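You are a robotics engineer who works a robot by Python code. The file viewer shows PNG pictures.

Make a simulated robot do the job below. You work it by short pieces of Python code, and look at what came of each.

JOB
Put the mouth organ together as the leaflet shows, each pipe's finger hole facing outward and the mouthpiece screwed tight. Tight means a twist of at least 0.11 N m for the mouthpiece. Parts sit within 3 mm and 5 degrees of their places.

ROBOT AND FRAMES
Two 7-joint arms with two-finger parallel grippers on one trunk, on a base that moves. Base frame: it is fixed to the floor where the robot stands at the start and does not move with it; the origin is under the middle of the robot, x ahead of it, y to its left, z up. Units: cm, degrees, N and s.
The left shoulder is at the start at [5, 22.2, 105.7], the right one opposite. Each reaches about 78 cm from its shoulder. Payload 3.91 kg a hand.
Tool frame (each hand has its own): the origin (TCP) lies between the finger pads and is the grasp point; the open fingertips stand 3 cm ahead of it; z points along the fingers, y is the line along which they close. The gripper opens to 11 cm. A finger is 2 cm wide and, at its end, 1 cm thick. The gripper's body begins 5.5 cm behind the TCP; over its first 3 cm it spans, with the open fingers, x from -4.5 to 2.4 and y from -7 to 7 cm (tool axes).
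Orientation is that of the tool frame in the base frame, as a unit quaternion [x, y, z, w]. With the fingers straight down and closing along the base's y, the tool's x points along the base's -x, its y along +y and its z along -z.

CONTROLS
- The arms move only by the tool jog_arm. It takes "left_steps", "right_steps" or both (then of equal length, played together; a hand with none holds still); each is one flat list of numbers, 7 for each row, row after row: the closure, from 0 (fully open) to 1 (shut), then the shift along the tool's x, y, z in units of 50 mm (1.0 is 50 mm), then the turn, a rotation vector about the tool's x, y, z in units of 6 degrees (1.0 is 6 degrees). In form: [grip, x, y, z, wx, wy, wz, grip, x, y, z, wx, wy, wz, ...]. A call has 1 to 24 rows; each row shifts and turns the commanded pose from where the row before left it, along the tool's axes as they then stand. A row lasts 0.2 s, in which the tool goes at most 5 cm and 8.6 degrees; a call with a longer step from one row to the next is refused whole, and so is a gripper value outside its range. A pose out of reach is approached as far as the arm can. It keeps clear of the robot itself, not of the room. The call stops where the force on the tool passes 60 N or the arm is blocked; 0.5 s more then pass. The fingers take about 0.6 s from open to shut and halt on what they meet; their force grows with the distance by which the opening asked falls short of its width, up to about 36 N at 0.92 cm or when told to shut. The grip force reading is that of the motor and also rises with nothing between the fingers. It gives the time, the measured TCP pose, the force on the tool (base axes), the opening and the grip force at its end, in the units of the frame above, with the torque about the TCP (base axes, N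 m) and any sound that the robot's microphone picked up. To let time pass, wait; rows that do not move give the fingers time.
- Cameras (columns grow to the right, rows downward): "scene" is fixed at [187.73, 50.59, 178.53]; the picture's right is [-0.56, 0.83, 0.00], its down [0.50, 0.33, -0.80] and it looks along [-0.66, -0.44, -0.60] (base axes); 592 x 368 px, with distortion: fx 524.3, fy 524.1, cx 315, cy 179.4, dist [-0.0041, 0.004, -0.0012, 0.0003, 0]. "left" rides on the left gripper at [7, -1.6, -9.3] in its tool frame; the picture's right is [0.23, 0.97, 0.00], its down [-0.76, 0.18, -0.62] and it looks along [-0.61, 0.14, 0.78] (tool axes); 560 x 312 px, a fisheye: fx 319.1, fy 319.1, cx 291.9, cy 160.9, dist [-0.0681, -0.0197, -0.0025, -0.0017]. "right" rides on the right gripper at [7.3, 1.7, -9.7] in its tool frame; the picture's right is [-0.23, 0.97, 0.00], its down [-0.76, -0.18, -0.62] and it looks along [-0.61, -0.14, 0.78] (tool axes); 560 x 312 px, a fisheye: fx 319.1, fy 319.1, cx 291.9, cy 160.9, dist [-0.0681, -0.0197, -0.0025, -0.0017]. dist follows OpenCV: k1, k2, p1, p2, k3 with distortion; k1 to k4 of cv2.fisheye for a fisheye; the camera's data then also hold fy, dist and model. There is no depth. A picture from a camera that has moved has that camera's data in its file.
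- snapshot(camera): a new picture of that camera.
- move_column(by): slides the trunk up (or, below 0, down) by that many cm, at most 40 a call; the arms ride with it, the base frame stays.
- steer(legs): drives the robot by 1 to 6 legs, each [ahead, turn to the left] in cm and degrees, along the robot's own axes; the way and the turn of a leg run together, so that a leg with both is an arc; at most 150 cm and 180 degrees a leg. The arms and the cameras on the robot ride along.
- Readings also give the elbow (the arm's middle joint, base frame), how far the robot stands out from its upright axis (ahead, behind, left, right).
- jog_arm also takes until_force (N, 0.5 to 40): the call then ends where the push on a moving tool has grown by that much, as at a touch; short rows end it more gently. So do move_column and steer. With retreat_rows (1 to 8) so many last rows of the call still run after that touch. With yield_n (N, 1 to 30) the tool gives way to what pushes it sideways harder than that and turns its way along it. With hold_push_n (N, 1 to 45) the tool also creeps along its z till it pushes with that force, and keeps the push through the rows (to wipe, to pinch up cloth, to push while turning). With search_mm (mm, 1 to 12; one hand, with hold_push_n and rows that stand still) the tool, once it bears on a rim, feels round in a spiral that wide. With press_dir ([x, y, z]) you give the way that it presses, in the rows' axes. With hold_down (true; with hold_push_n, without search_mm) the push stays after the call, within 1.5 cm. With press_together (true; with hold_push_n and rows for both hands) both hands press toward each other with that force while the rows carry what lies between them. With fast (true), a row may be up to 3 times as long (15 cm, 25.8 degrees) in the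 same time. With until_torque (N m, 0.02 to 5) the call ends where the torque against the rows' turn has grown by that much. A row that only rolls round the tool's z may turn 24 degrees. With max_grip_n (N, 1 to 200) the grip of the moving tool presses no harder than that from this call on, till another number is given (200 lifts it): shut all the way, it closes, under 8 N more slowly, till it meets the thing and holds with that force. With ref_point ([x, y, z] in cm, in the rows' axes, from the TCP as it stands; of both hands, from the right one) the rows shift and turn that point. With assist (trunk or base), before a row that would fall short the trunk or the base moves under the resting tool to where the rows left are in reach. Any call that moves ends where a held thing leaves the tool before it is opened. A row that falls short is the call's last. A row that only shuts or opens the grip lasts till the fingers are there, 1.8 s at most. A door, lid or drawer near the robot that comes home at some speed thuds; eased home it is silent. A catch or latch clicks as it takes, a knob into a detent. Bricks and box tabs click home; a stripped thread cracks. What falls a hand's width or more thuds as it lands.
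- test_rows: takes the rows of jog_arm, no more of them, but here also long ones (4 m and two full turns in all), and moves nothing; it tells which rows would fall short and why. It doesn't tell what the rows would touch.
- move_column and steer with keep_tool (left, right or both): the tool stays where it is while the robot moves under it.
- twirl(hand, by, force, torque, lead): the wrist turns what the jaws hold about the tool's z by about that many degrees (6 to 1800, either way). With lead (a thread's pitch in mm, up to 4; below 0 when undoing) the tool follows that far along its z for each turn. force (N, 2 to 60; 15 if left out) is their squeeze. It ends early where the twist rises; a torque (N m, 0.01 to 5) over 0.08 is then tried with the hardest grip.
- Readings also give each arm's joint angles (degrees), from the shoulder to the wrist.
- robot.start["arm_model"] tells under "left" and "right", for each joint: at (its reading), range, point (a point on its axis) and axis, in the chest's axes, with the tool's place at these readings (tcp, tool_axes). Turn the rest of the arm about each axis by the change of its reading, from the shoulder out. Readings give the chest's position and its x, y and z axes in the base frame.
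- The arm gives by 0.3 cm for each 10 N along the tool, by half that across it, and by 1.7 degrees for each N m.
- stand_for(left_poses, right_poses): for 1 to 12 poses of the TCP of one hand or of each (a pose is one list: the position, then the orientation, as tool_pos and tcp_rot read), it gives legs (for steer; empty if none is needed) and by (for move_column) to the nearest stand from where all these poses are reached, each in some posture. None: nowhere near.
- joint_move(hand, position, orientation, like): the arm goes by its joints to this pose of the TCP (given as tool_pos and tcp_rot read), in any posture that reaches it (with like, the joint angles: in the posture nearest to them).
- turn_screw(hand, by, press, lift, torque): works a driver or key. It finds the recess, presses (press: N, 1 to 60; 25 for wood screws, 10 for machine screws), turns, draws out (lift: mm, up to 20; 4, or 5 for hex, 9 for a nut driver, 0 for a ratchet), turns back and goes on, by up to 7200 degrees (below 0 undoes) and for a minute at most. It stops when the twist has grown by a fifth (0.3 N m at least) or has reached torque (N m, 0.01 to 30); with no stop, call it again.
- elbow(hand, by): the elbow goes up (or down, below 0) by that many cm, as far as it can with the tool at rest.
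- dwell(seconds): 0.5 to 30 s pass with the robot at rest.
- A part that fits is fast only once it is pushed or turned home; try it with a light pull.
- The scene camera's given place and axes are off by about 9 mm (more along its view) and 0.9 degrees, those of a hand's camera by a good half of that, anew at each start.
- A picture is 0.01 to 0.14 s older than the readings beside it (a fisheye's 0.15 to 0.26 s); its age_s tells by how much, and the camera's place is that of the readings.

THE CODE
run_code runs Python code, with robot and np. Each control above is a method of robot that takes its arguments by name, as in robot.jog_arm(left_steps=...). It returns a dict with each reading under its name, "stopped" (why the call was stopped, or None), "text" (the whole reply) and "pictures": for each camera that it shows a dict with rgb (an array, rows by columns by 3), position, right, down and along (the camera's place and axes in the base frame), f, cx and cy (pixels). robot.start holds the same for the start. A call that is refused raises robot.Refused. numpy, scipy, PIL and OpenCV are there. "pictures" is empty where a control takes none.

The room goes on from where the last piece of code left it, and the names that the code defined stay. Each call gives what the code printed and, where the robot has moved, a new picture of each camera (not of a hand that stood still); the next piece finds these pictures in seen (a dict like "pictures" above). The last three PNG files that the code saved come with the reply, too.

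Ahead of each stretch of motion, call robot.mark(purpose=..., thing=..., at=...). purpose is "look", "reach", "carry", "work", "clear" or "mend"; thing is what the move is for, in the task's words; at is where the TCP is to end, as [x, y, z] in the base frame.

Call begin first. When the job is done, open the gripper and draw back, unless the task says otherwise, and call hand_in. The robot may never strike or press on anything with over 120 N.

Request:
begin()

```text
The code runs in /workdir/runs/start0.
time: 0.0
left_tool_pos: [38.12, 13.38, 112.47]
left_tcp_rot: [-0.001, 1.0, 0.0, 0.0]
left_ft_force: [1.3, 0.3, 0.0]
left_ft_torque: [0.04, -0.02, 0.02]
left_grip_width: 10.98
left_grip_force: 0.0
left_joint angles: [117.9, 33.5, -76.6, 94.4, -62.0, 115.2, -109.8]
left_elbow: [28.04, 36.99, 118.31]
right_tool_pos: [37.13, -15.76, 111.34]
right_tcp_rot: [-0.001, 1.0, 0.0, 0.001]
right_ft_force: [-0.7, 1.1, 0.3]
right_ft_torque: [-0.02, 0.0, -0.04]
right_grip_width: 11.01
right_grip_force: 0.2
right_joint angles: [116.5, 38.6, -75.8, 99.5, -62.0, 115.2, -110.1]
right_elbow: [26.61, -39.32, 117.32]
trunk travel left (down, up): [-29.9, 18.3]
robot x, y, heading: [-0.21, 0.03, -0.2]
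stands out: [42.5, 29.3, 43.7, 46.0]
chest position: [-0.03, -0.07, 105.71]
chest axes: [[1.0, 0.0, 0.0], [0.0, 1.0, 0.0], [0.0, 0.0, 1.0]]
at 0 s; pictures: scene, right, left
```

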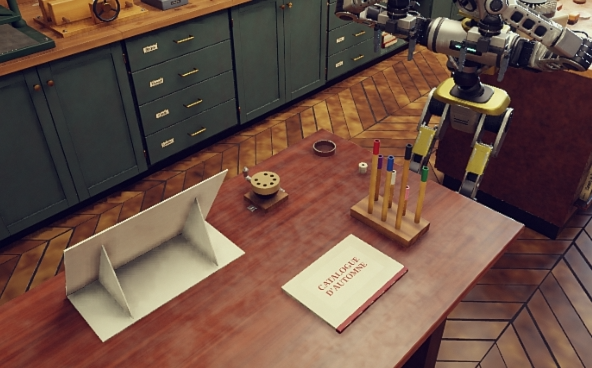

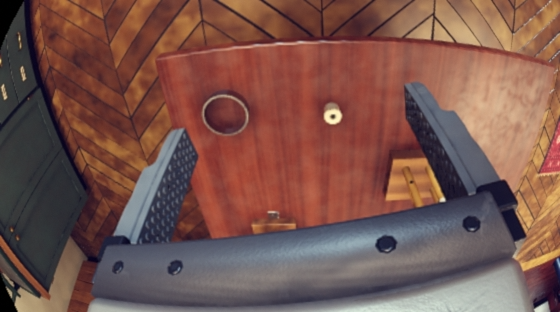

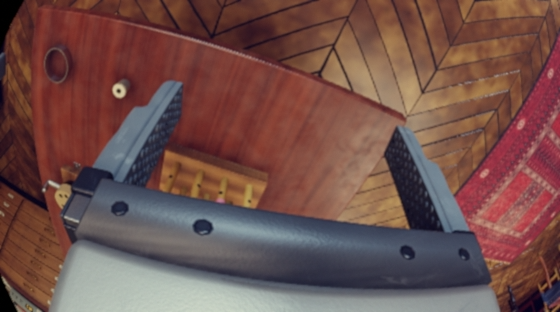

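```python
import cv2, json
from PIL import Image
print(robot.start.keys())
for k,v in robot.start.items():
    if k not in('pictures','text'): print(k,v)
P=robot.start['pictures']
for c in P:
    print(c,{k:v for k,v in P[c].items() if k!='rgb'})
def save(img,name,box=None,s=3):
    a=img
    if box: a=a[box[1]:box[3],box[0]:box[2]]
    a=cv2.resize(a,None,fx=s,fy=s,interpolation=cv2.INTER_CUBIC)
    Image.fromarray(a).save(name)
save(P['scene']['rgb'],'a.png',(200,110,460,270),5)
save(P['right']['rgb'],'b.png',None,2.5)
save(P['left']['rgb'],'c.png',None,2.5)
```

```text
dict_keys(['stopped', 'text', 'time', 'left_tool_pos', 'left_tcp_rot', 'left_ft_force', 'left_ft_torque', 'left_grip_width', 'left_grip_force', 'left_joint angles', 'left_elbow', 'right_tool_pos', 'right_tcp_rot', 'right_ft_force', 'right_ft_torque', 'right_grip_width', 'right_grip_force', 'right_joint angles', 'right_elbow', 'trunk travel left (down, up)', 'robot x, y, heading', 'stands out', 'chest position', 'chest axes', 'pictures', 'arm_model'])
stopped None
time 0.0
left_tool_pos [38.12, 13.38, 112.47]
left_tcp_rot [-0.001, 1.0, 0.0, 0.0]
left_ft_force [1.3, 0.3, 0.0]
left_ft_torque [0.04, -0.02, 0.02]
left_grip_width 10.98
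left_grip_force 0.0
left_joint angles [117.9, 33.5, -76.6, 94.4, -62.0, 115.2, -109.8]
left_elbow [28.04, 36.99, 118.31]
right_tool_pos [37.13, -15.76, 111.34]
right_tcp_rot [-0.001, 1.0, 0.0, 0.001]
right_ft_force [-0.7, 1.1, 0.3]
right_ft_torque [-0.02, 0.0, -0.04]
right_grip_width 11.01
right_grip_force 0.2
right_joint angles [116.5, 38.6, -75.8, 99.5, -62.0, 115.2, -110.1]
right_elbow [26.61, -39.32, 117.32]
trunk travel left (down, up) [-29.9, 18.3]
robot x, y, heading [-0.21, 0.03, -0.2]
stands out [42.5, 29.3, 43.7, 46.0]
chest position [-0.03, -0.07, 105.71]
chest axes [[1.0, 0.0, 0.0], [0.0, 1.0, 0.0], [0.0, 0.0, 1.0]]
arm_model {'left': {'at': [117.95, 33.5, -76.56, 94.4, -62.01, 115.16, -109.82], 'range': [[-66.0, 170.0], [-23.0, 147.0], [-147.0, 147.0], [2.0, 144.0], [-164.0, 164.0], [-115.0, 115.0], [-172.0, 172.0]], 'point': [[5.0, 15.78, 0.0], [5.0, 22.22, 0.0], [11.58, 27.15, 3.49], [27.65, 37.03, 12.55], [32.01, 30.16, 17.32], [38.04, 13.49, 25.65], [38.04, 13.49, 20.15]], 'axis': [[0.0, -1.0, 0.0], [-0.4687, 0.0, 0.8834], [-0.7367, -0.5519, -0.3908], [0.5692, -0.1938, -0.799], [-0.3076, 0.851, -0.4256], [0.9404, 0.34, 0.0], [-0.0002, 0.0004, 1.0]], 'slides': [False, False, False, False, False, False, False], 'tcp': [38.04, 13.48, 6.65], 'tool_axes': [[-1.0, -0.001, -0.0002], [-0.001, 1.0, -0.0004], [0.0002, -0.0004, -1.0]]}, 'right': {'at': [116.55, 38.64, -75.84, 99.51, -61.97, 115.16, -110.09], 'range': [[-66.0, 170.0], [-23.0, 147.0], [-147.0, 147.0], [2.0, 144.0], [-164.0, 164.0], [-115.0, 115.0], [-172.0, 172.0]], 'point': [[5.0, -15.78, 0.0], [5.0, -22.22, 0.0], [11.24, -27.8, 3.12], [26.66, -39.29, 11.37], [31.05, -32.44, 16.14], [37.13, -15.79, 24.46], [37.13, -15.79, 18.96]], 'axis': [[0.0, -1.0, 0.0], [0.4469, 0.0, -0.8946], [0.6987, -0.6244,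 0.3491], [-0.57, -0.191, 0.7991], [0.3109, 0.8501, 0.425], [-0.9392, 0.3434, 0.0002], [-0.0002, -0.0001, -1.0]], 'slides': [False, False, False, False, False, False, False], 'tcp': [37.13, -15.79, 5.46], 'tool_axes': [[-1.0, -0.0002, 0.0002], [-0.0002, 1.0, -0.0001], [-0.0002, -0.0001, -1.0]]}}
scene {'position': array([187.73,  50.59, 178.53]), 'right': array([-0.5551,  0.8318,  0.    ]), 'down': array([ 0.5001,  0.3337, -0.7991]), 'along': array([-0.6647, -0.4436, -0.6012]), 'f': 524.3, 'cx': 315.0, 'cy': 179.4, 'fy': 524.1, 'dist': array([-0.0041,  0.004 , -0.0012,  0.0003,  0.    ]), 'model': 'radial', 'age_s': 0.116}
right {'position': array([ 29.78, -14.1 , 120.93]), 'right': array([2.274e-01, 9.738e-01, 3.000e-04]), 'down': array([ 0.7624, -0.1783,  0.6221]), 'along': array([ 0.6058, -0.1413, -0.783 ]), 'f': 319.1, 'cx': 291.9, 'cy': 160.9, 'fy': 319.1, 'dist': array([-0.0681, -0.0197, -0.0025, -0.0017]), 'model': 'fisheye', 'age_s': 0.211}
left {'position': array([ 31.04,  11.88, 121.78]), 'right': array([-2.286e-01,  9.735e-01, -1.000e-04]), 'down': array([0.761 , 0.1788, 0.6237]), 'along': array([ 0.6072,  0.1424, -0.7817]), 'f': 319.1, 'cx': 291.9, 'cy': 160.9, 'fy': 319.1, 'dist': array([-0.0681, -0.0197, -0.0025, -0.0017]), 'model': 'fisheye', 'age_s': 0.216}
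at 0 s; pictures: a.png, b.png, c.png
```

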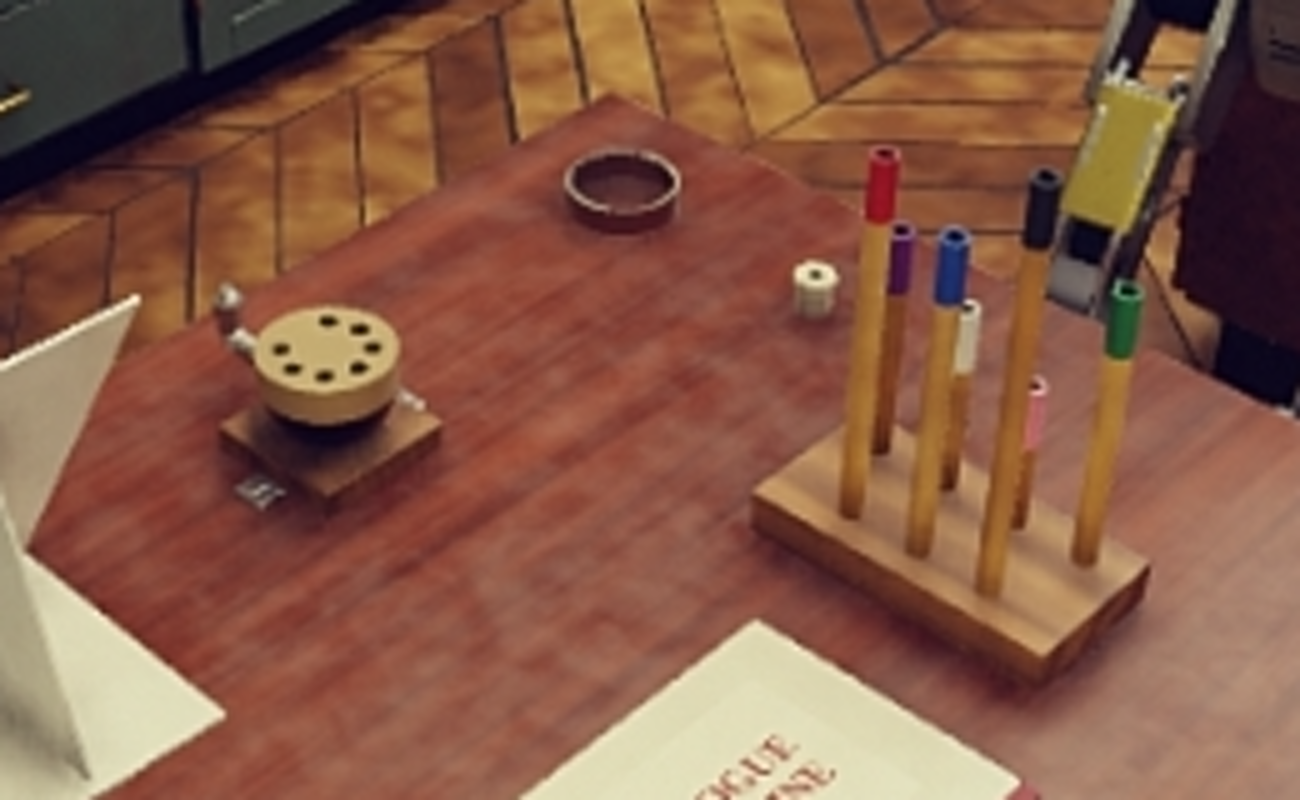

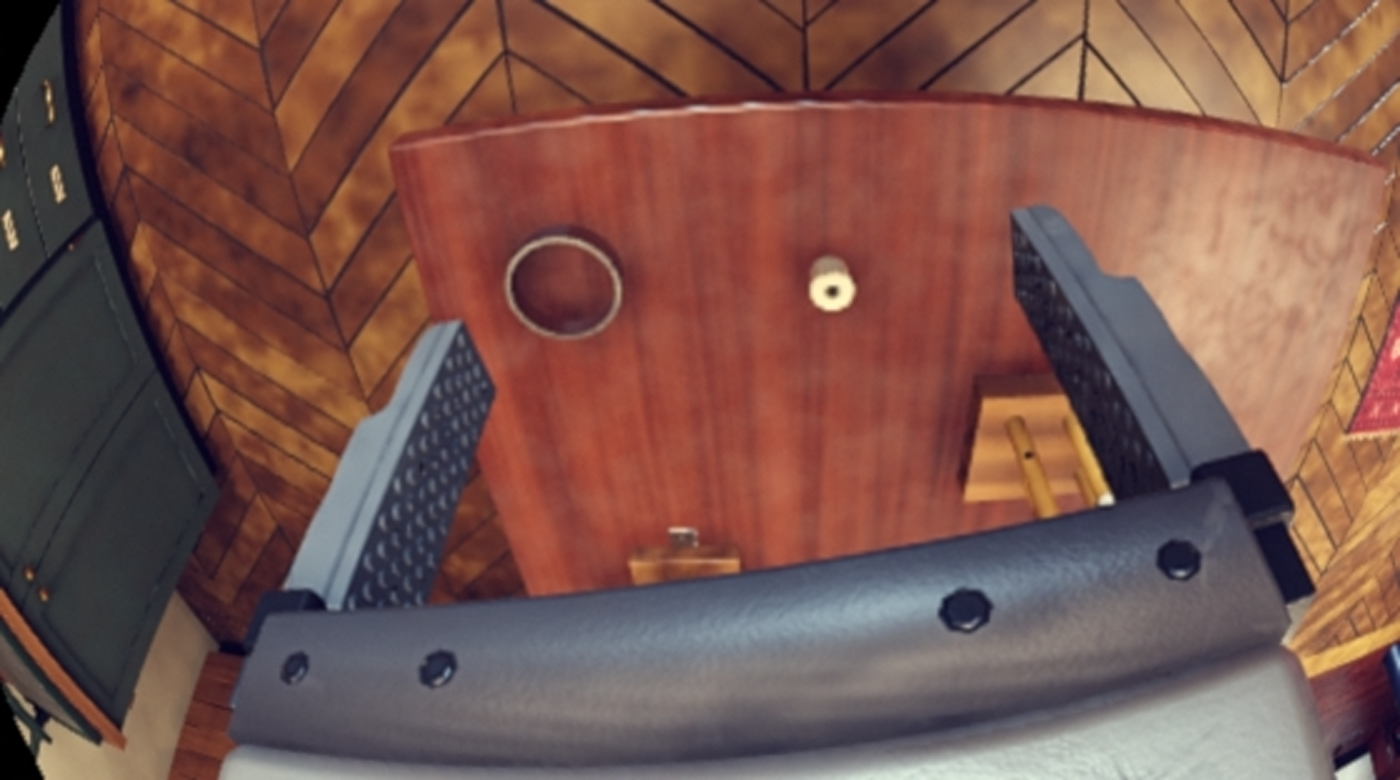

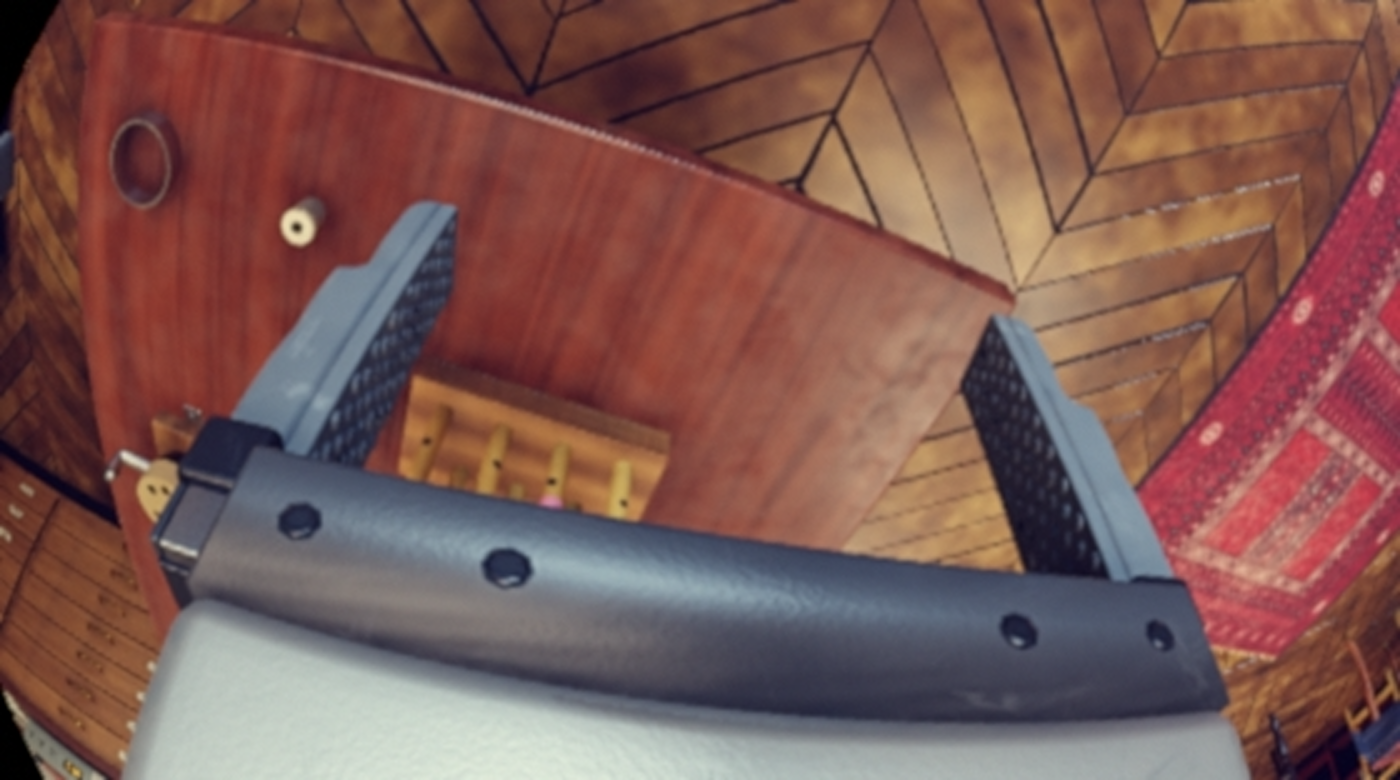

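```python
from scipy.spatial.transform import Rotation as Rot
from scipy.optimize import least_squares
def ray(p,uv):
    K=np.array([[p['f'],0,p['cx']],[0,p['fy'],p['cy']],[0,0,1]])
    uv=np.array(uv,float).reshape(-1,1,2)
    if p['model']=='fisheye':
        d=(uv.reshape(-1,2)-[p['cx'],p['cy']])/[p['f'],p['fy']]
        td=np.linalg.norm(d,axis=1); k=p['dist']; t=td.copy()
        for i in range(30):
            f=t*(1+k[0]*t**2+k[1]*t**4+k[2]*t**6+k[3]*t**8)-td
            df=1+3*k[0]*t**2+5*k[1]*t**4+7*k[2]*t**6+9*k[3]*t**8
            t-=f/df
        v=np.c_[d/np.maximum(td,1e-9)[:,None]*np.sin(t)[:,None],np.cos(t)]
    else:
        n=cv2.undistortPoints(uv,K,np.array(p['dist'])).reshape(-1,2)
        v=np.c_[n,np.ones(len(n))]
    R=np.array([p['right'],p['down'],p['along']])
    w=v@R; w/=np.linalg.norm(w,axis=1)[:,None]
    return w if len(w)>1 else w[0]
def proj(p,X):
    X=np.array(X,float).reshape(-1,3)
    R=np.array([p['right'],p['down'],p['along']])
    v=(X-p['position'])@R.T
    if p['model']=='fisheye':
        r=np.linalg.norm(v[:,:2],axis=1); t=np.arctan2(r,v[:,2]); k=p['dist']
        td=t*(1+k[0]*t**2+k[1]*t**4+k[2]*t**6+k[3]*t**8)
        d=v[:,:2]/np.maximum(r,1e-9)[:,None]*td[:,None]
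        uv=d*[p['f'],p['fy']]+[p['cx'],p['cy']]
    else:
        K=np.array([[p['f'],0,p['cx']],[0,p['fy'],p['cy']],[0,0,1]])
        uv=cv2.projectPoints(v,np.zeros(3),np.zeros(3),K,np.array(p['dist']))[0].reshape(-1,2)
    return uv if len(uv)>1 else uv[0]
def onz(p,uv,z):
    d=ray(p,uv); 
    if d.ndim==1: return p['position']+d*(z-p['position'][2])/d[2]
    return p['position']+d*((z-p['position'][2])/d[:,2])[:,None]
def tri(obs):
    A=np.zeros((3,3));b=np.zeros(3)
    for p,uv in obs:
        d=ray(p,uv);M=np.eye(3)-np.outer(d,d);A+=M;b+=M@p['position']
    X=np.linalg.solve(A,b)
    return X.round(2),[np.round(proj(p,X)-uv,1) for p,uv in obs]
S,R0,L0=P['scene'],P['right'],P['left']
def s5(x,y): return ((x+.5)/5-.5+200,(y+.5)/5-.5+110)
def h(x,y): return ((x+.5)/2.5-.5,(y+.5)/2.5-.5)
np.set_printoptions(suppress=True,precision=3,linewidth=150)
print('mouth',tri([(S,s5(816,274)),(R0,h(832,291)),(L0,h(297,227))]))
print('ring',tri([(S,s5(622,181)),(R0,h(563,287)),(L0,h(140,163))]))
print('corner',tri([(S,s5(612,94)),(R0,h(391,150)),(L0,h(97,20))]))
print('corner2',tri([(S,(524,225)),(R0,h(1386,167)),(L0,h(1016,302))]))
print('rackcorner',tri([(S,s5(1150,563)),(L0,h(668,455))]))
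```

```text
mouth (array([ 58.12, -14.6 ,  75.53]), [array([4.7, 2.4]), array([-5. ,  5.7]), array([-3.2, -1.3])])
ring (array([ 54.51, -32.75,  73.99]), [array([3.9, 3.3]), array([-4.7,  6.3]), array([-2.3, -1.3])])
corner (array([ 41.33, -42.39,  71.35]), [array([3.1, 3. ]), array([-4.7,  5.5]), array([-1.5, -0.7])])
corner2 (array([54.23, 38.64, 73.43]), [array([ 4.9, -1.6]), array([-2.8,  1.8]), array([-2.1, -1.3])])
rackcorner (array([73.04, 15.63, 76.05]), [array([3.6, 1.1]), array([-5.6,  0.3])])
at 0 s; pictures: none, as the robot has not moved
```

```python
zt=72.5
for n,uv in dict(c1=(322,129),c2=(524,225),edgeL=(0,305),edgeR=(400,367),st1=(245,253),st2=(103,341),st3=(66,295),book1=(351,235),book2=(282,288),book3=(339,332),book4=(408,270)).items():
    print(n,onz(S,uv,zt))
for n,uv in dict(chest=s5(327,348)).items(): print(n,onz(S,uv,81))
for n,uv in dict(a=s5(752,493),b=s5(1040,660),c=s5(1150,563)).items(): print('rack',n,onz(S,uv,76))
for n,uv in dict(cab1=(0,250),cab2=(150,175),cab3=(240,130),cab4=(330,85),cab5=(400,52),desk1=(436,175),desk2=(545,237),desk3=(575,205),leg=(437,367)).items(): print(n,onz(S,uv,0))
save(S['rgb'],'a.png',None,2.5)
save(S['rgb'],'b.png',(40,150,300,360),4.5)
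save(S['rgb'],'c.png',(320,0,592,250),4)
```

```text
c1 [ 42.108 -43.348  72.5  ]
c2 [54.595 37.51  72.5  ]
edgeL [159.65  -64.881  72.5  ]
edgeR [119.001  28.023  72.5  ]
st1 [110.42  -24.873  72.5  ]
st2 [152.085 -34.084  72.5  ]
st3 [148.216 -53.738  72.5  ]
book1 [87.306 -3.669 72.5  ]
book2 [115.011  -8.413  72.5  ]
book3 [118.545  11.414  72.5  ]
book4 [90.705 16.429 72.5  ]
chest [ 88.408 -34.305  81.   ]
rack a [80.568 -8.171 76.   ]
rack b [84.132 12.735 76.   ]
rack c [73.102 14.522 76.   ]
cab1 [ 121.575 -175.683    0.   ]
cab2 [  39.39  -162.085    0.   ]
cab3 [ -26.954 -151.066    0.   ]
cab4 [-113.082 -136.741    0.   ]
cab5 [-196.48  -120.383    0.   ]
desk1 [-51.586 -25.807   0.   ]
desk2 [-33.262  39.782   0.   ]
desk3 [-67.456  46.543   0.   ]
leg [64.128 24.417  0.   ]
at 0 s; pictures: a.png, b.png, c.png
```

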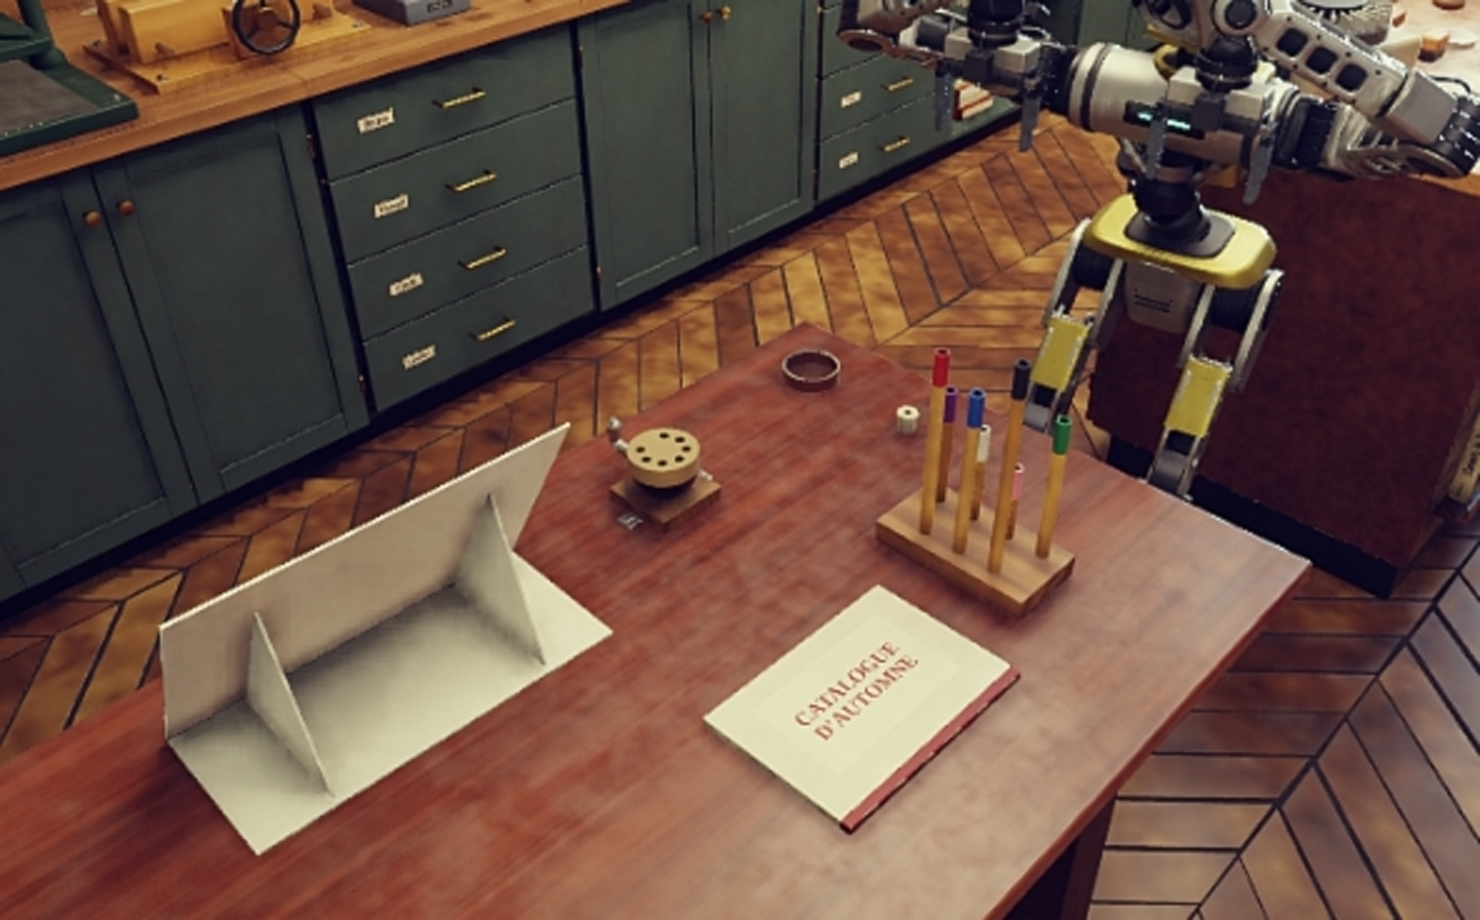

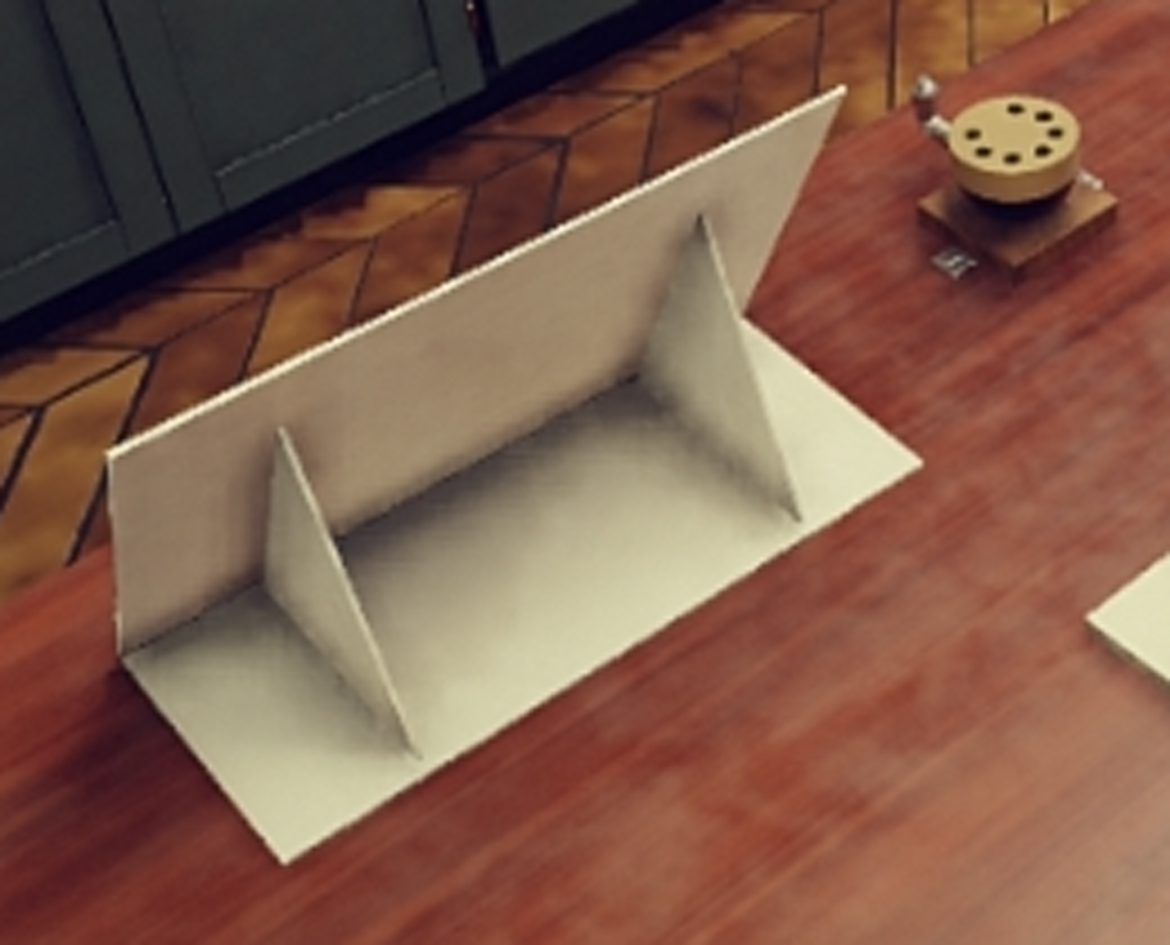

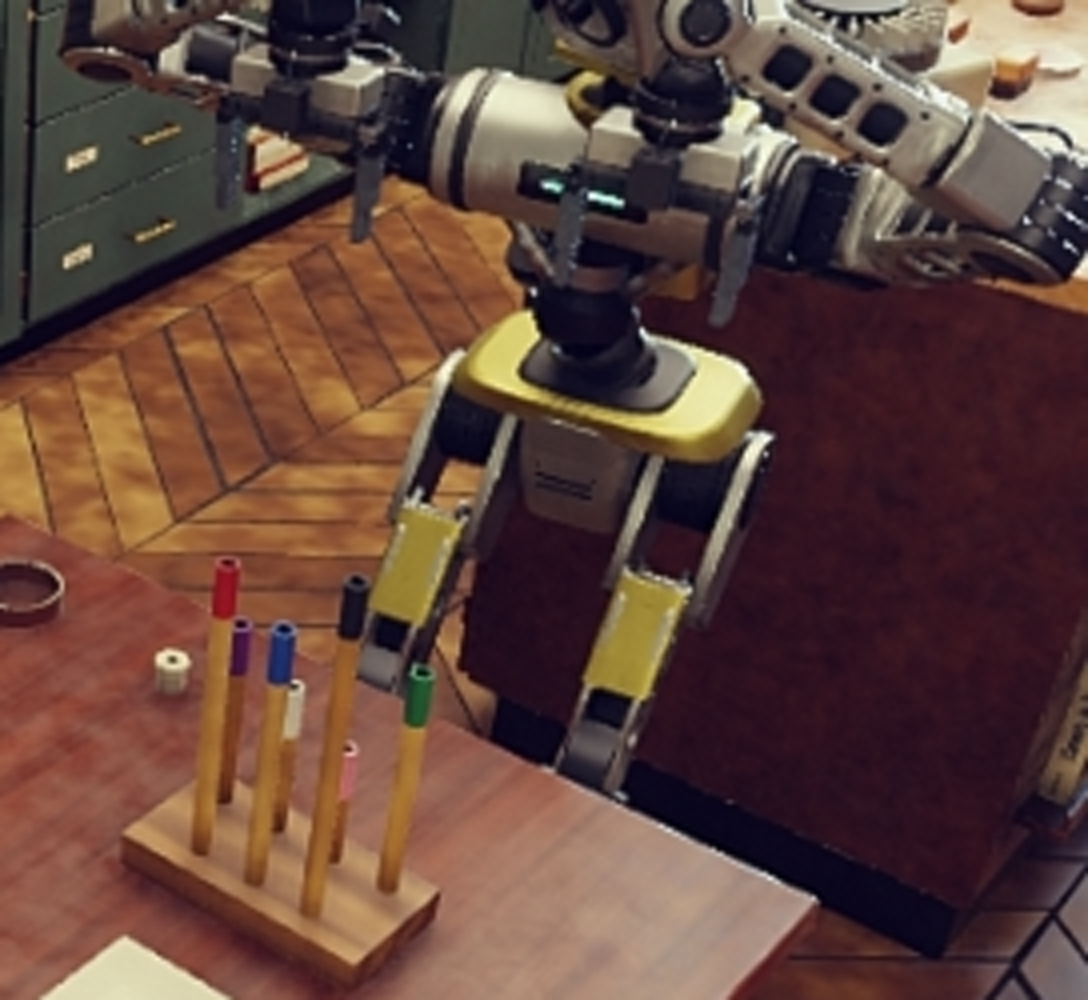

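```python
def c4(x,y): return (320+(x+.5)/4-.5,(y+.5)/4-.5)
def sym(l,r):
    f=lambda q: np.r_[proj(S,[q[0],q[1],q[2]])-l,proj(S,[q[0],-q[1],q[2]])-r]
    s=least_squares(f,[10,15,60]); return s.x, s.fun
print('knee',sym(c4(595,760),c4(380,668)))
print('thigh top',sym(c4(652,585),c4(437,512)))
print('pelvis front corners',sym(c4(720,462),c4(456,375)))
print('hip outer',sym(c4(770,440),c4(455,352)))
print(proj(S,[38.12,13.38+6,109.47]),c4(720,322),proj(S,[38.12,13.38-6,109.47]),c4(565,280),proj(S,[37.13,-15.76+6,108.34]),c4(360,240),proj(S,[37.13,-15.76-6,108.34]),c4(228,207))
q=[0,1,0,0]
for hand in('left','right'):
    for poses in ([[88,-34,100]+q],[[75,10,95]+q,[88,-34,100]+q],[[75,10,95]+q,[88,-34,100]+q,[54.5,-33,76]+q,[58,-14.6,76]+q]):
        try:
            r=robot.stand_for(**{hand+'_poses':poses}); print(hand,r['text'])
        except Exception as e: print(e)
```

```text
knee (array([22.623, 11.547, 54.782]), array([ 0.611, -1.727, -0.642,  1.814]))
thigh top (array([13.971, 11.059, 69.451]), array([ 0.201, -0.644, -0.211,  0.675]))
pelvis front corners (array([ 8.288, 13.299, 81.116]), array([ 0.404, -1.439, -0.429,  1.526]))
hip outer (array([ 1.945, 15.951, 80.755]), array([ 0.046, -0.169, -0.05 ,  0.181]))
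[508.388  77.552] (499.625, 80.125) [469.288  67.84 ] (460.875, 69.625) [418.62   57.276] (409.625, 59.625) [385.44   48.966] (376.625, 51.375)
left legs: [[0.0, -58.0], [70.75, 0.0], [0.0, 58.0]]
by: 0.0
left legs: [[0.0, -45.0], [31.82, 0.0], [0.0, -15.0]]
by: 0.0
left legs: [[0.0, -59.0], [43.73, 0.0], [0.0, 29.0]]
by: 0.0
right legs: [[0.0, -33.7], [27.04, 0.0], [0.0, 93.7]]
by: 0.0
right legs: [[0.0, -33.7], [27.04, 0.0], [0.0, 93.7]]
by: 0.0
right legs: [[22.5, 0.0], [0.0, 30.0]]
by: 0.0
at 0 s; pictures: scene
```

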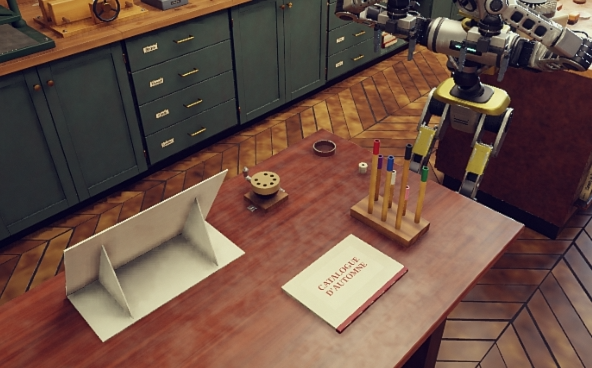

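```python
OFF={'scene':np.zeros(6),'left':np.zeros(6),'right':np.zeros(6)}
def corr(p,cam,off=None):
    o=OFF[cam] if off is None else off
    R=np.array([p['right'],p['down'],p['along']])
    U,_,Vt=np.linalg.svd(R);R=U@Vt
    R2=Rot.from_rotvec(np.radians(o[3:])).as_matrix().T@R
    q=dict(p);q['position']=np.array(p['position'])+o[:3]@R
    q['right'],q['down'],q['along']=R2
    return q
IM={'S':('scene',S),'R0':('right',R0),'L0':('left',L0)}
OBS=[]
def add(im,**k):
    for n,uv in k.items():
        OBS[:]=[o for o in OBS if not(o[0]==im and o[1]==n)]
        OBS.append((im,n,np.array(uv,float)))
add('S',mouth=s5(816,274),ring=s5(622,181),c1=s5(612,94),c2=(524,225),rk3=s5(1150,563),f1=c4(720,322),f2=c4(565,280),f3=c4(360,240),f4=c4(228,207),rk1=s5(752,493))
add('R0',mouth=h(832,291),ring=h(563,287),c1=h(391,150),c2=h(1386,167),rk1=h(965,500),rk0=h(983,398))
add('L0',mouth=h(297,227),ring=h(140,163),c1=h(97,22),c2=h(1016,304),rk3=h(668,455),rk0=h(412,376))
FIX={'f1':[38.12,13.38+6,109.47],'f2':[38.12,13.38-6,109.47],'f3':[37.13,-15.76+6,108.34],'f4':[37.13,-15.76-6,108.34]}
PT={}
def cam(im): return corr(IM[im][1],IM[im][0])
def BA(verbose=True):
    names=sorted({o[1] for o in OBS if o[1] not in FIX and sum(p[1]==o[1] for p in OBS)>1})
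    for n in names:
        PT[n]=tri([(cam(o[0]),o[2]) for o in OBS if o[1]==n])[0]
    obs=[o for o in OBS if o[1] in names or o[1] in FIX]
    cs=['scene','left','right']
    ims=sorted({o[0] for o in obs})
    obs=[o for im in ims for o in obs if o[0]==im]
    def f(x):
        off={c:x[6*i:6*i+6] for i,c in enumerate(cs)}
        pts=dict(FIX);pts.update({n:x[18+3*i:21+3*i] for i,n in enumerate(names)})
        r=[]
        for im in ims:
            c=corr(IM[im][1],IM[im][0],off[IM[im][0]])
            oo=[o for o in obs if o[0]==im]
            r.append(((proj(c,[pts[o[1]] for o in oo])-np.array([o[2] for o in oo]))/0.5).ravel())
        r.append(off['scene']/[.5,.5,.9,.55,.55,.55]);r.append(off['left']/.3);r.append(off['right']/.3)
        return np.concatenate(r)
    x0=np.concatenate([OFF[c] for c in cs]+[PT[n] for n in names])
    s=least_squares(f,x0,loss='soft_l1',f_scale=2)
    for i,c in enumerate(cs): OFF[c]=s.x[6*i:6*i+6].copy()
    C=np.sqrt(np.diag(np.linalg.inv(s.jac.T@s.jac)))
    for i,n in enumerate(names): PT[n]=s.x[18+3*i:21+3*i].copy()
    res=s.fun[:2*len(obs)].reshape(-1,2)*.5
    print('rms',np.sqrt((res**2).mean()),[(o[0],o[1],r.round(1)) for o,r in zip(obs,res) if np.abs(r).max()>1.2])
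    for i,c in enumerate(cs): print(c,OFF[c],C[6*i:6*i+6])
    if verbose:
        for i,n in enumerate(names): print(n,PT[n].round(2),C[18+3*i:21+3*i].round(2))
BA()
AM=robot.start['arm_model']
def fk(hand,q):
    m=AM[hand];R=np.eye(3);t=np.zeros(3);pts=[]
    for i in range(7):
        a=np.array(m['axis'][i]);p=np.array(m['point'][i])
        pts.append(R@p+t)
        Ri=Rot.from_rotvec(a/np.linalg.norm(a)*np.radians(q[i]-m['at'][i])).as_matrix()
        t=R@(p-Ri@p)+t;R=R@Ri
    return R@np.array(m['tcp'])+t,R@np.array(m['tool_axes']).T,np.array(pts)
for e in (2,20,40,144):
    q=np.array(AM['left']['at']);q[3]=e;_,_,pp=fk('left',q);print(e,np.linalg.norm(pp[5]-pp[1]))
Sc=cam('S')
for n,uv in dict(edgeL=(0,305),edgeR=(400,367),st1=(245,253),st2=(103,341),st3=(66,295),st4=(205.5,220)).items(): print(n,onz(Sc,uv,(PT['c1'][2]+PT['c2'][2])/2))
for n,uv in dict(cab1=(0,250),cab2=(150,175),cab3=(240,130),desk1=(436,175),desk2=(556,238)).items(): print(n,onz(Sc,uv,0))
```

```text
rms 0.2632239933718533 []
scene [ 0.154 -0.067  1.157  0.237  0.923  0.023] [0.472 0.467 0.687 0.162 0.166 0.229]
left [ 0.021  0.067 -1.292  0.191 -0.058  0.11 ] [0.234 0.261 0.241 0.271 0.215 0.203]
right [-0.08   0.308 -0.295 -0.463 -0.119 -0.103] [0.24  0.279 0.243 0.334 0.223 0.196]
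c1 [ 40.58 -40.32  73.87] [0.32 0.33 0.37]
c2 [53.99 39.4  73.9 ] [0.31 0.24 0.32]
mouth [ 57.03 -13.85  77.04] [0.28 0.22 0.29]
ring [ 53.26 -31.33  75.99] [0.3  0.27 0.33]
rk0 [68.26 -4.18 77.31] [0.38 0.23 0.42]
rk1 [79.14 -5.89 77.02] [0.34 0.26 0.31]
rk3 [71.81 16.43 76.97] [0.32 0.22 0.29]
2 58.629082431432884
20 58.37210065622543
40 56.40276284692434
144 21.914903229314355
edgeL [157.026 -61.729  73.887]
edgeR [117.94   29.418  73.887]
st1 [108.959 -22.439  73.887]
st2 [149.948 -31.713  73.887]
st3 [145.934 -50.844  73.887]
st4 [104.62  -41.118  73.887]
cab1 [ 116.695 -172.595    0.   ]
cab2 [  34.621 -158.944    0.   ]
cab3 [ -32.162 -147.795    0.   ]
desk1 [-56.384 -22.497   0.   ]
desk2 [-39.618  47.985   0.   ]
at 0 s; pictures: none, as the robot has not moved
```

```python
T0=np.array([40.6,-40.3]);TA=np.radians(-9.9)
TU=np.array([np.cos(TA),np.sin(TA)]);TV=np.array([-np.sin(TA),np.cos(TA)])
def tuv(p): return np.array([(np.array(p[:2])-T0)@TU,(np.array(p[:2])-T0)@TV])
def txy(u,v): return T0+u*TU+v*TV
def runlegs(st,legs):
    x,y,a=st
    for d,t in legs:
        if abs(t)<1e-6: x+=d*np.cos(np.radians(a));y+=d*np.sin(np.radians(a))
        else:
            r=d/np.radians(t);x+=r*(np.sin(np.radians(a+t))-np.sin(np.radians(a)));y-=r*(np.cos(np.radians(a+t))-np.cos(np.radians(a)));a+=t
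    return np.array([x,y,a])
import time
t=time.time()
for hand in('left','right'):
  for u,v in[(44,17),(50,30),(58,40),(70,40),(90,40),(40,40),(30,40)]:
    r=robot.stand_for(**{hand+'_poses':[list(txy(u,v))+[95,0,1,0,0]]})
    if r.get('legs') is None: print(hand,u,v,r['text']);continue
    e=runlegs([-.2,0,-.2],r['legs']);print(hand,u,v,tuv(e),round(e[2]+9.9),r['by'])
print(time.time()-t)
```

```text
left 44 17 [ -0.056 -20.139] 10 0.0
left 50 30 [ 16.024 -24.974] 10 0.0
left 58 40 [ 54.231 -26.067] 10 0.0
left 70 40 [ 54.231 -26.067] 10 0.0
left 90 40 [ 69.047 -23.473] 10 0.0
left 40 40 [-15.03   22.935] -5 0.0
left 30 40 [-22.419  21.687] -5 0.0
right 44 17 [-23.674  29.097] 70 0.0
right 50 30 [-10.157  39.004] 40 -20.0
right 58 40 [ 62.353 104.596] 10 0.0
right 70 40 [ 62.353 104.596] 10 0.0
right 90 40 [ 62.353 104.596] 10 10.0
right 40 40 [-18.809  45.113] 25 0.0
right 30 40 [-17.55  37.74] 10 0.0
6.13875150680542
at 0 s; pictures: scene
```

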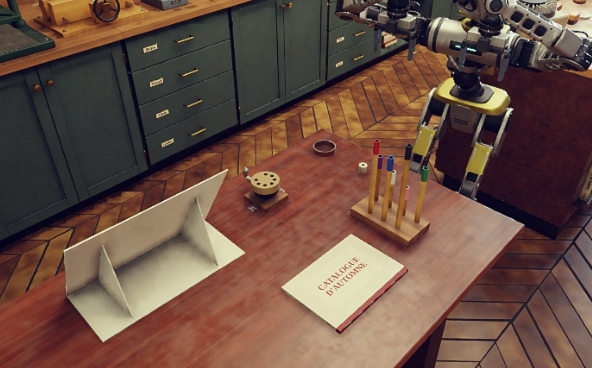

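```python
legs=[[24,-99.7],[20,0],[50.3,90],[14,0]]
st=np.array([-.2,0,-.2])
for l in legs:
    st=runlegs(st,[l]);print(tuv(st),st[2]+9.9,st)
a=np.radians(st[2]);tcp=[st[0]+38.1*np.cos(a)-13.4*np.sin(a),st[1]+38.1*np.sin(a)+13.4*np.cos(a),112.5]
robot.mark(purpose='look',thing='leaflet',at=[float(x) for x in tcp])
r=robot.steer(legs=legs);print(r['text']);LAST=r
```

```text
[-31.005  19.09 ] -90.0 [ 13.339 -16.164 -99.9  ]
[-31.005  -0.91 ] -90.0 [  9.9   -35.866 -99.9  ]
[  1.017 -32.932] -5.329070518200751e-15 [ 35.94  -72.916  -9.9  ]
[ 15.017 -32.932] -5.329070518200751e-15 [ 49.731 -75.323  -9.9  ]
time: 10.8
left_tool_pos: [91.33, -64.71, 112.33]
left_tcp_rot: [0.065, 0.998, 0.0, 0.0]
left_ft_force: [0.3, 0.8, 0.3]
left_ft_torque: [0.0, 0.05, 0.0]
left_grip_width: 10.98
left_grip_force: 0.1
left_joint angles: [117.9, 33.5, -76.5, 94.4, -62.0, 115.2, -109.8]
left_elbow: [84.04, -40.17, 118.66]
right_tool_pos: [86.64, -93.59, 111.18]
right_tcp_rot: [0.064, 0.998, 0.001, -0.001]
right_ft_force: [0.4, -0.5, 0.1]
right_ft_torque: [0.01, -0.01, -0.02]
right_grip_width: 11.01
right_grip_force: 0.0
right_joint angles: [116.5, 38.6, -75.7, 99.6, -62.0, 115.2, -110.0]
right_elbow: [73.29, -115.41, 116.94]
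trunk travel left (down, up): [-29.9, 18.3]
robot x, y, heading: [51.95, -73.3, -7.4]
stands out: [42.6, 29.3, 43.7, 46.0]
chest position: [51.9, -73.04, 105.7]
chest axes: [[0.9915, -0.1299, -0.0003], [0.1299, 0.9915, 0.0], [0.0003, 0.0, 1.0]]
cut short: leg 1, 3
at 11 s; pictures: scene, right, left
```

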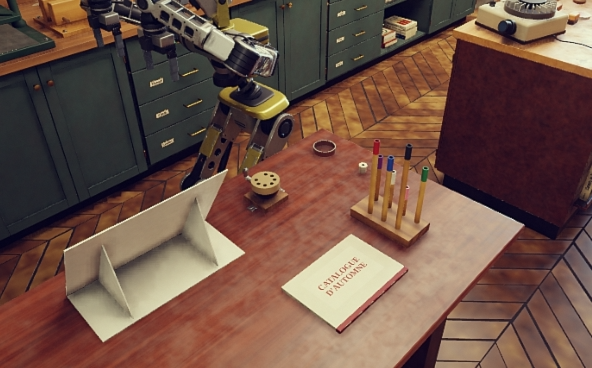

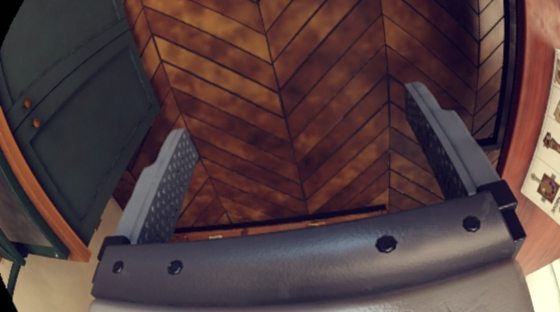

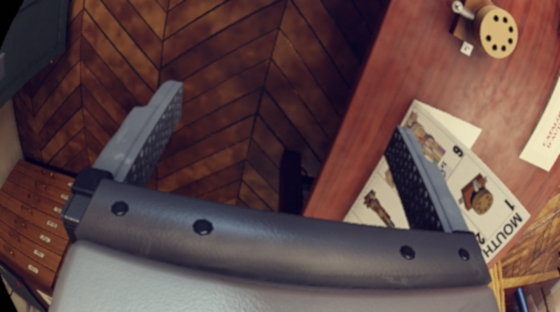

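```python
IM['L1']=('left',seen['left']);IM['R1']=('right',seen['right']);IM['S1']=('scene',seen['scene']);ST1=LAST
from scipy.spatial.transform import Slerp
def pose(hand,r=None):
    r=r or LAST
    return np.array(r[hand+'_tool_pos'],float),Rot.from_quat(r[hand+'_tcp_rot'])
def rows_from(p0,R0_,poses,grips):
    out=[];p,R=p0,R0_
    if np.isscalar(grips): grips=[grips]*len(poses)
    for (p1,R1),g in zip(poses,grips):
        d=R.inv().apply(np.array(p1)-p)/5; w=np.degrees((R.inv()*R1).as_rotvec())/6
        out+=[float(g)]+[float(x) for x in d]+[float(x) for x in w];p,R=np.array(p1),R1
    return out
def ease(n):
    w=np.ones(n)
    if n>=3: w[0]=w[-1]=.5
    if n>=6: w[0]=w[-1]=.35;w[1]=w[-2]=.75
    return np.cumsum(w)/w.sum()
def line(p0,Ra,p1,Rb,v=4.5,w=8.2,n=None):
    p1=np.array(p1,float);D=np.linalg.norm(p1-p0);rv=(Ra.inv()*Rb).as_rotvec();A=np.degrees(np.linalg.norm(rv))
    if n is None:
        n=1
        while np.diff(np.r_[0,ease(n)]).max()*max(D/v,A/w)>1: n+=1
    return [(p0+(p1-p0)*s,Ra*Rot.from_rotvec(rv*s)) for s in ease(n)]
def show(r,hand='left'):
    print('t',r['time'],'stop',r['stopped'],'|',*[f"{k}={r[hand+'_'+k]}" for k in('tool_pos','tcp_rot','ft_force','ft_torque','grip_width','grip_force','joint angles','elbow')])
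    std=('time','left_','right_','trunk travel','robot x','stands out','chest ')
    for l in r['text'].split('\n'):
        if not l.startswith(std): print('   >',l)
def jog(hand,poses,grips,**k):
    global LAST
    p,R=pose(hand)
    r=robot.jog_arm(**{hand+'_steps':rows_from(p,R,poses,grips)},**k);LAST=r;show(r,hand);return r
def test(hand,poses):
    p,R=pose(hand)
    print(robot.test_rows(**{hand+'_steps':rows_from(p,R,poses,0)})['text'])
DOWN=Rot.from_quat([0,1,0,0])
def ori(yaw,pitch=0): # yaw: heading of tool -x; pitch: fingers swing up toward that heading
    return Rot.from_euler('z',yaw,degrees=True)*Rot.from_euler('y',-pitch,degrees=True)*DOWN
CT={}
for hd,pp in(('left',L0),('right',R0)):
    p,R=pose(hd,robot.start);CT[hd]={k:R.inv().apply(pp[k]) for k in('right','down','along')};CT[hd]['position']=R.inv().apply(pp['position']-p)
def vcam(hand,p,R):
    q=dict(L0);q.update({k:R.apply(CT[hand][k]) for k in('right','down','along')});q['position']=np.array(p)+R.apply(CT[hand]['position']);return corr(q,hand)
print(tri([(cam('S'),(228,170)),(cam('L1'),(530,216))]))
LF=np.array([[104.6,-41.1,74],[145.9,-50.8,74],[106,-35,98],[147.3,-44.7,98]])
for yaw,pit,pos in[(58,43,[116,-64,97]),(60,45,[117,-62,97])]:
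    c=vcam('left',pos,ori(yaw,pit));print(c['position'],proj(c,LF))
p,R=pose('left');test('left',line(p,R,[116,-64,97],ori(58,43)))
save(seen['left']['rgb'][::-1,::-1].copy(),'a.png',(0,0,280,312),4)
```

```text
(array([108.16, -26.52, 100.19]), [array([-0.9,  0.3]), array([ 1.2, -0.7])])
[110.611 -75.71   99.244] [[464.66   30.085]
 [166.432  14.322]
 [449.922 221.714]
 [145.191 177.048]]
[111.988 -73.952  98.796] [[470.159  18.465]
 [157.99   -3.471]
 [452.27  216.315]
 [133.26  166.265]]
every row is in reach
at 11 s; pictures: scene, a.png
```

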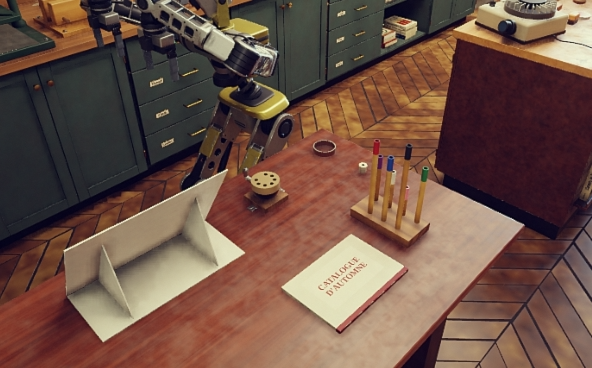

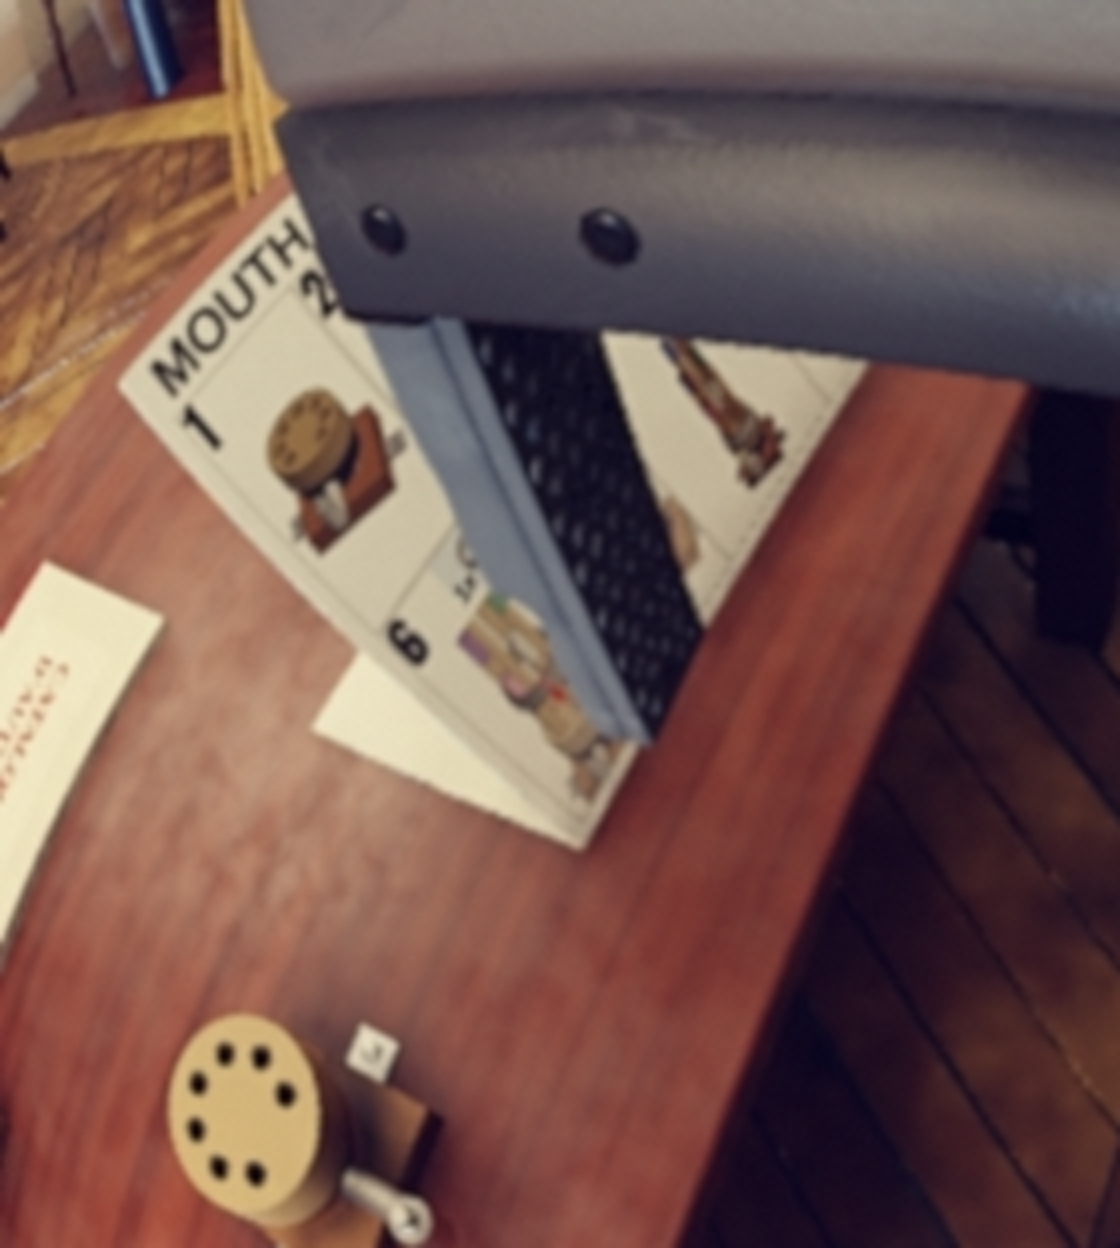

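```python
LF=np.array([[104.6,-41.1,74.2],[145.9,-50.8,74.2],[108.2,-26.5,100.2],[149.5,-36.2,100.2]])
for yaw,pit,pos in[(58,33,[121,-61,103]),(55,33,[121,-61,103]),(58,36,[121,-61,102])]:
    c=vcam('left',pos,ori(yaw,pit));print(c['position'],proj(c,LF).ravel())
p,R=pose('left');path=line(p,R,[121,-61,102],ori(57,36));test('left',path)
robot.mark(purpose='look',thing='leaflet',at=[121,-61,102])
r=jog('left',path,0)
```

```text
[115.921 -72.215 107.43 ] [475.59   14.872 184.939   5.781 462.732 224.932 178.913 201.123]
[115.341 -71.934 107.43 ] [481.994  11.073 192.224   9.839 474.684 223.762 190.958 204.076]
[115.807 -72.398 105.786] [481.831  12.031 184.639  -1.259 463.288 223.612 179.858 195.409]
left hand would fall short: row 11 (row 11: the arm is stretched; short by 0.8 cm and 2.0 degrees; the last pose is in reach with the trunk moved by 5.0 cm; with assist the robot looks for a place from which the rows are in reach)
t 13.6 stop None | tool_pos=[120.24, -60.92, 102.46] tcp_rot=[-0.443, 0.845, 0.144, 0.265] ft_force=[-0.6, -0.3, -0.7] ft_torque=[-0.03, 0.0, 0.01] grip_width=10.98 grip_force=0.1 joint angles=[103.7, -8.5, -122.6, 6.0, -88.5, 91.1, -106.9] elbow=[87.28, -61.26, 111.67]
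   > left hand out of reach, approached as far as the arm can: row 11 (row 11: the arm is stretched; short by 0.8 cm and 2.0 degrees)
   > left joints allow a turn about the tool's z of: [70.0, -280.0]
at 14 s; pictures: scene, left
```

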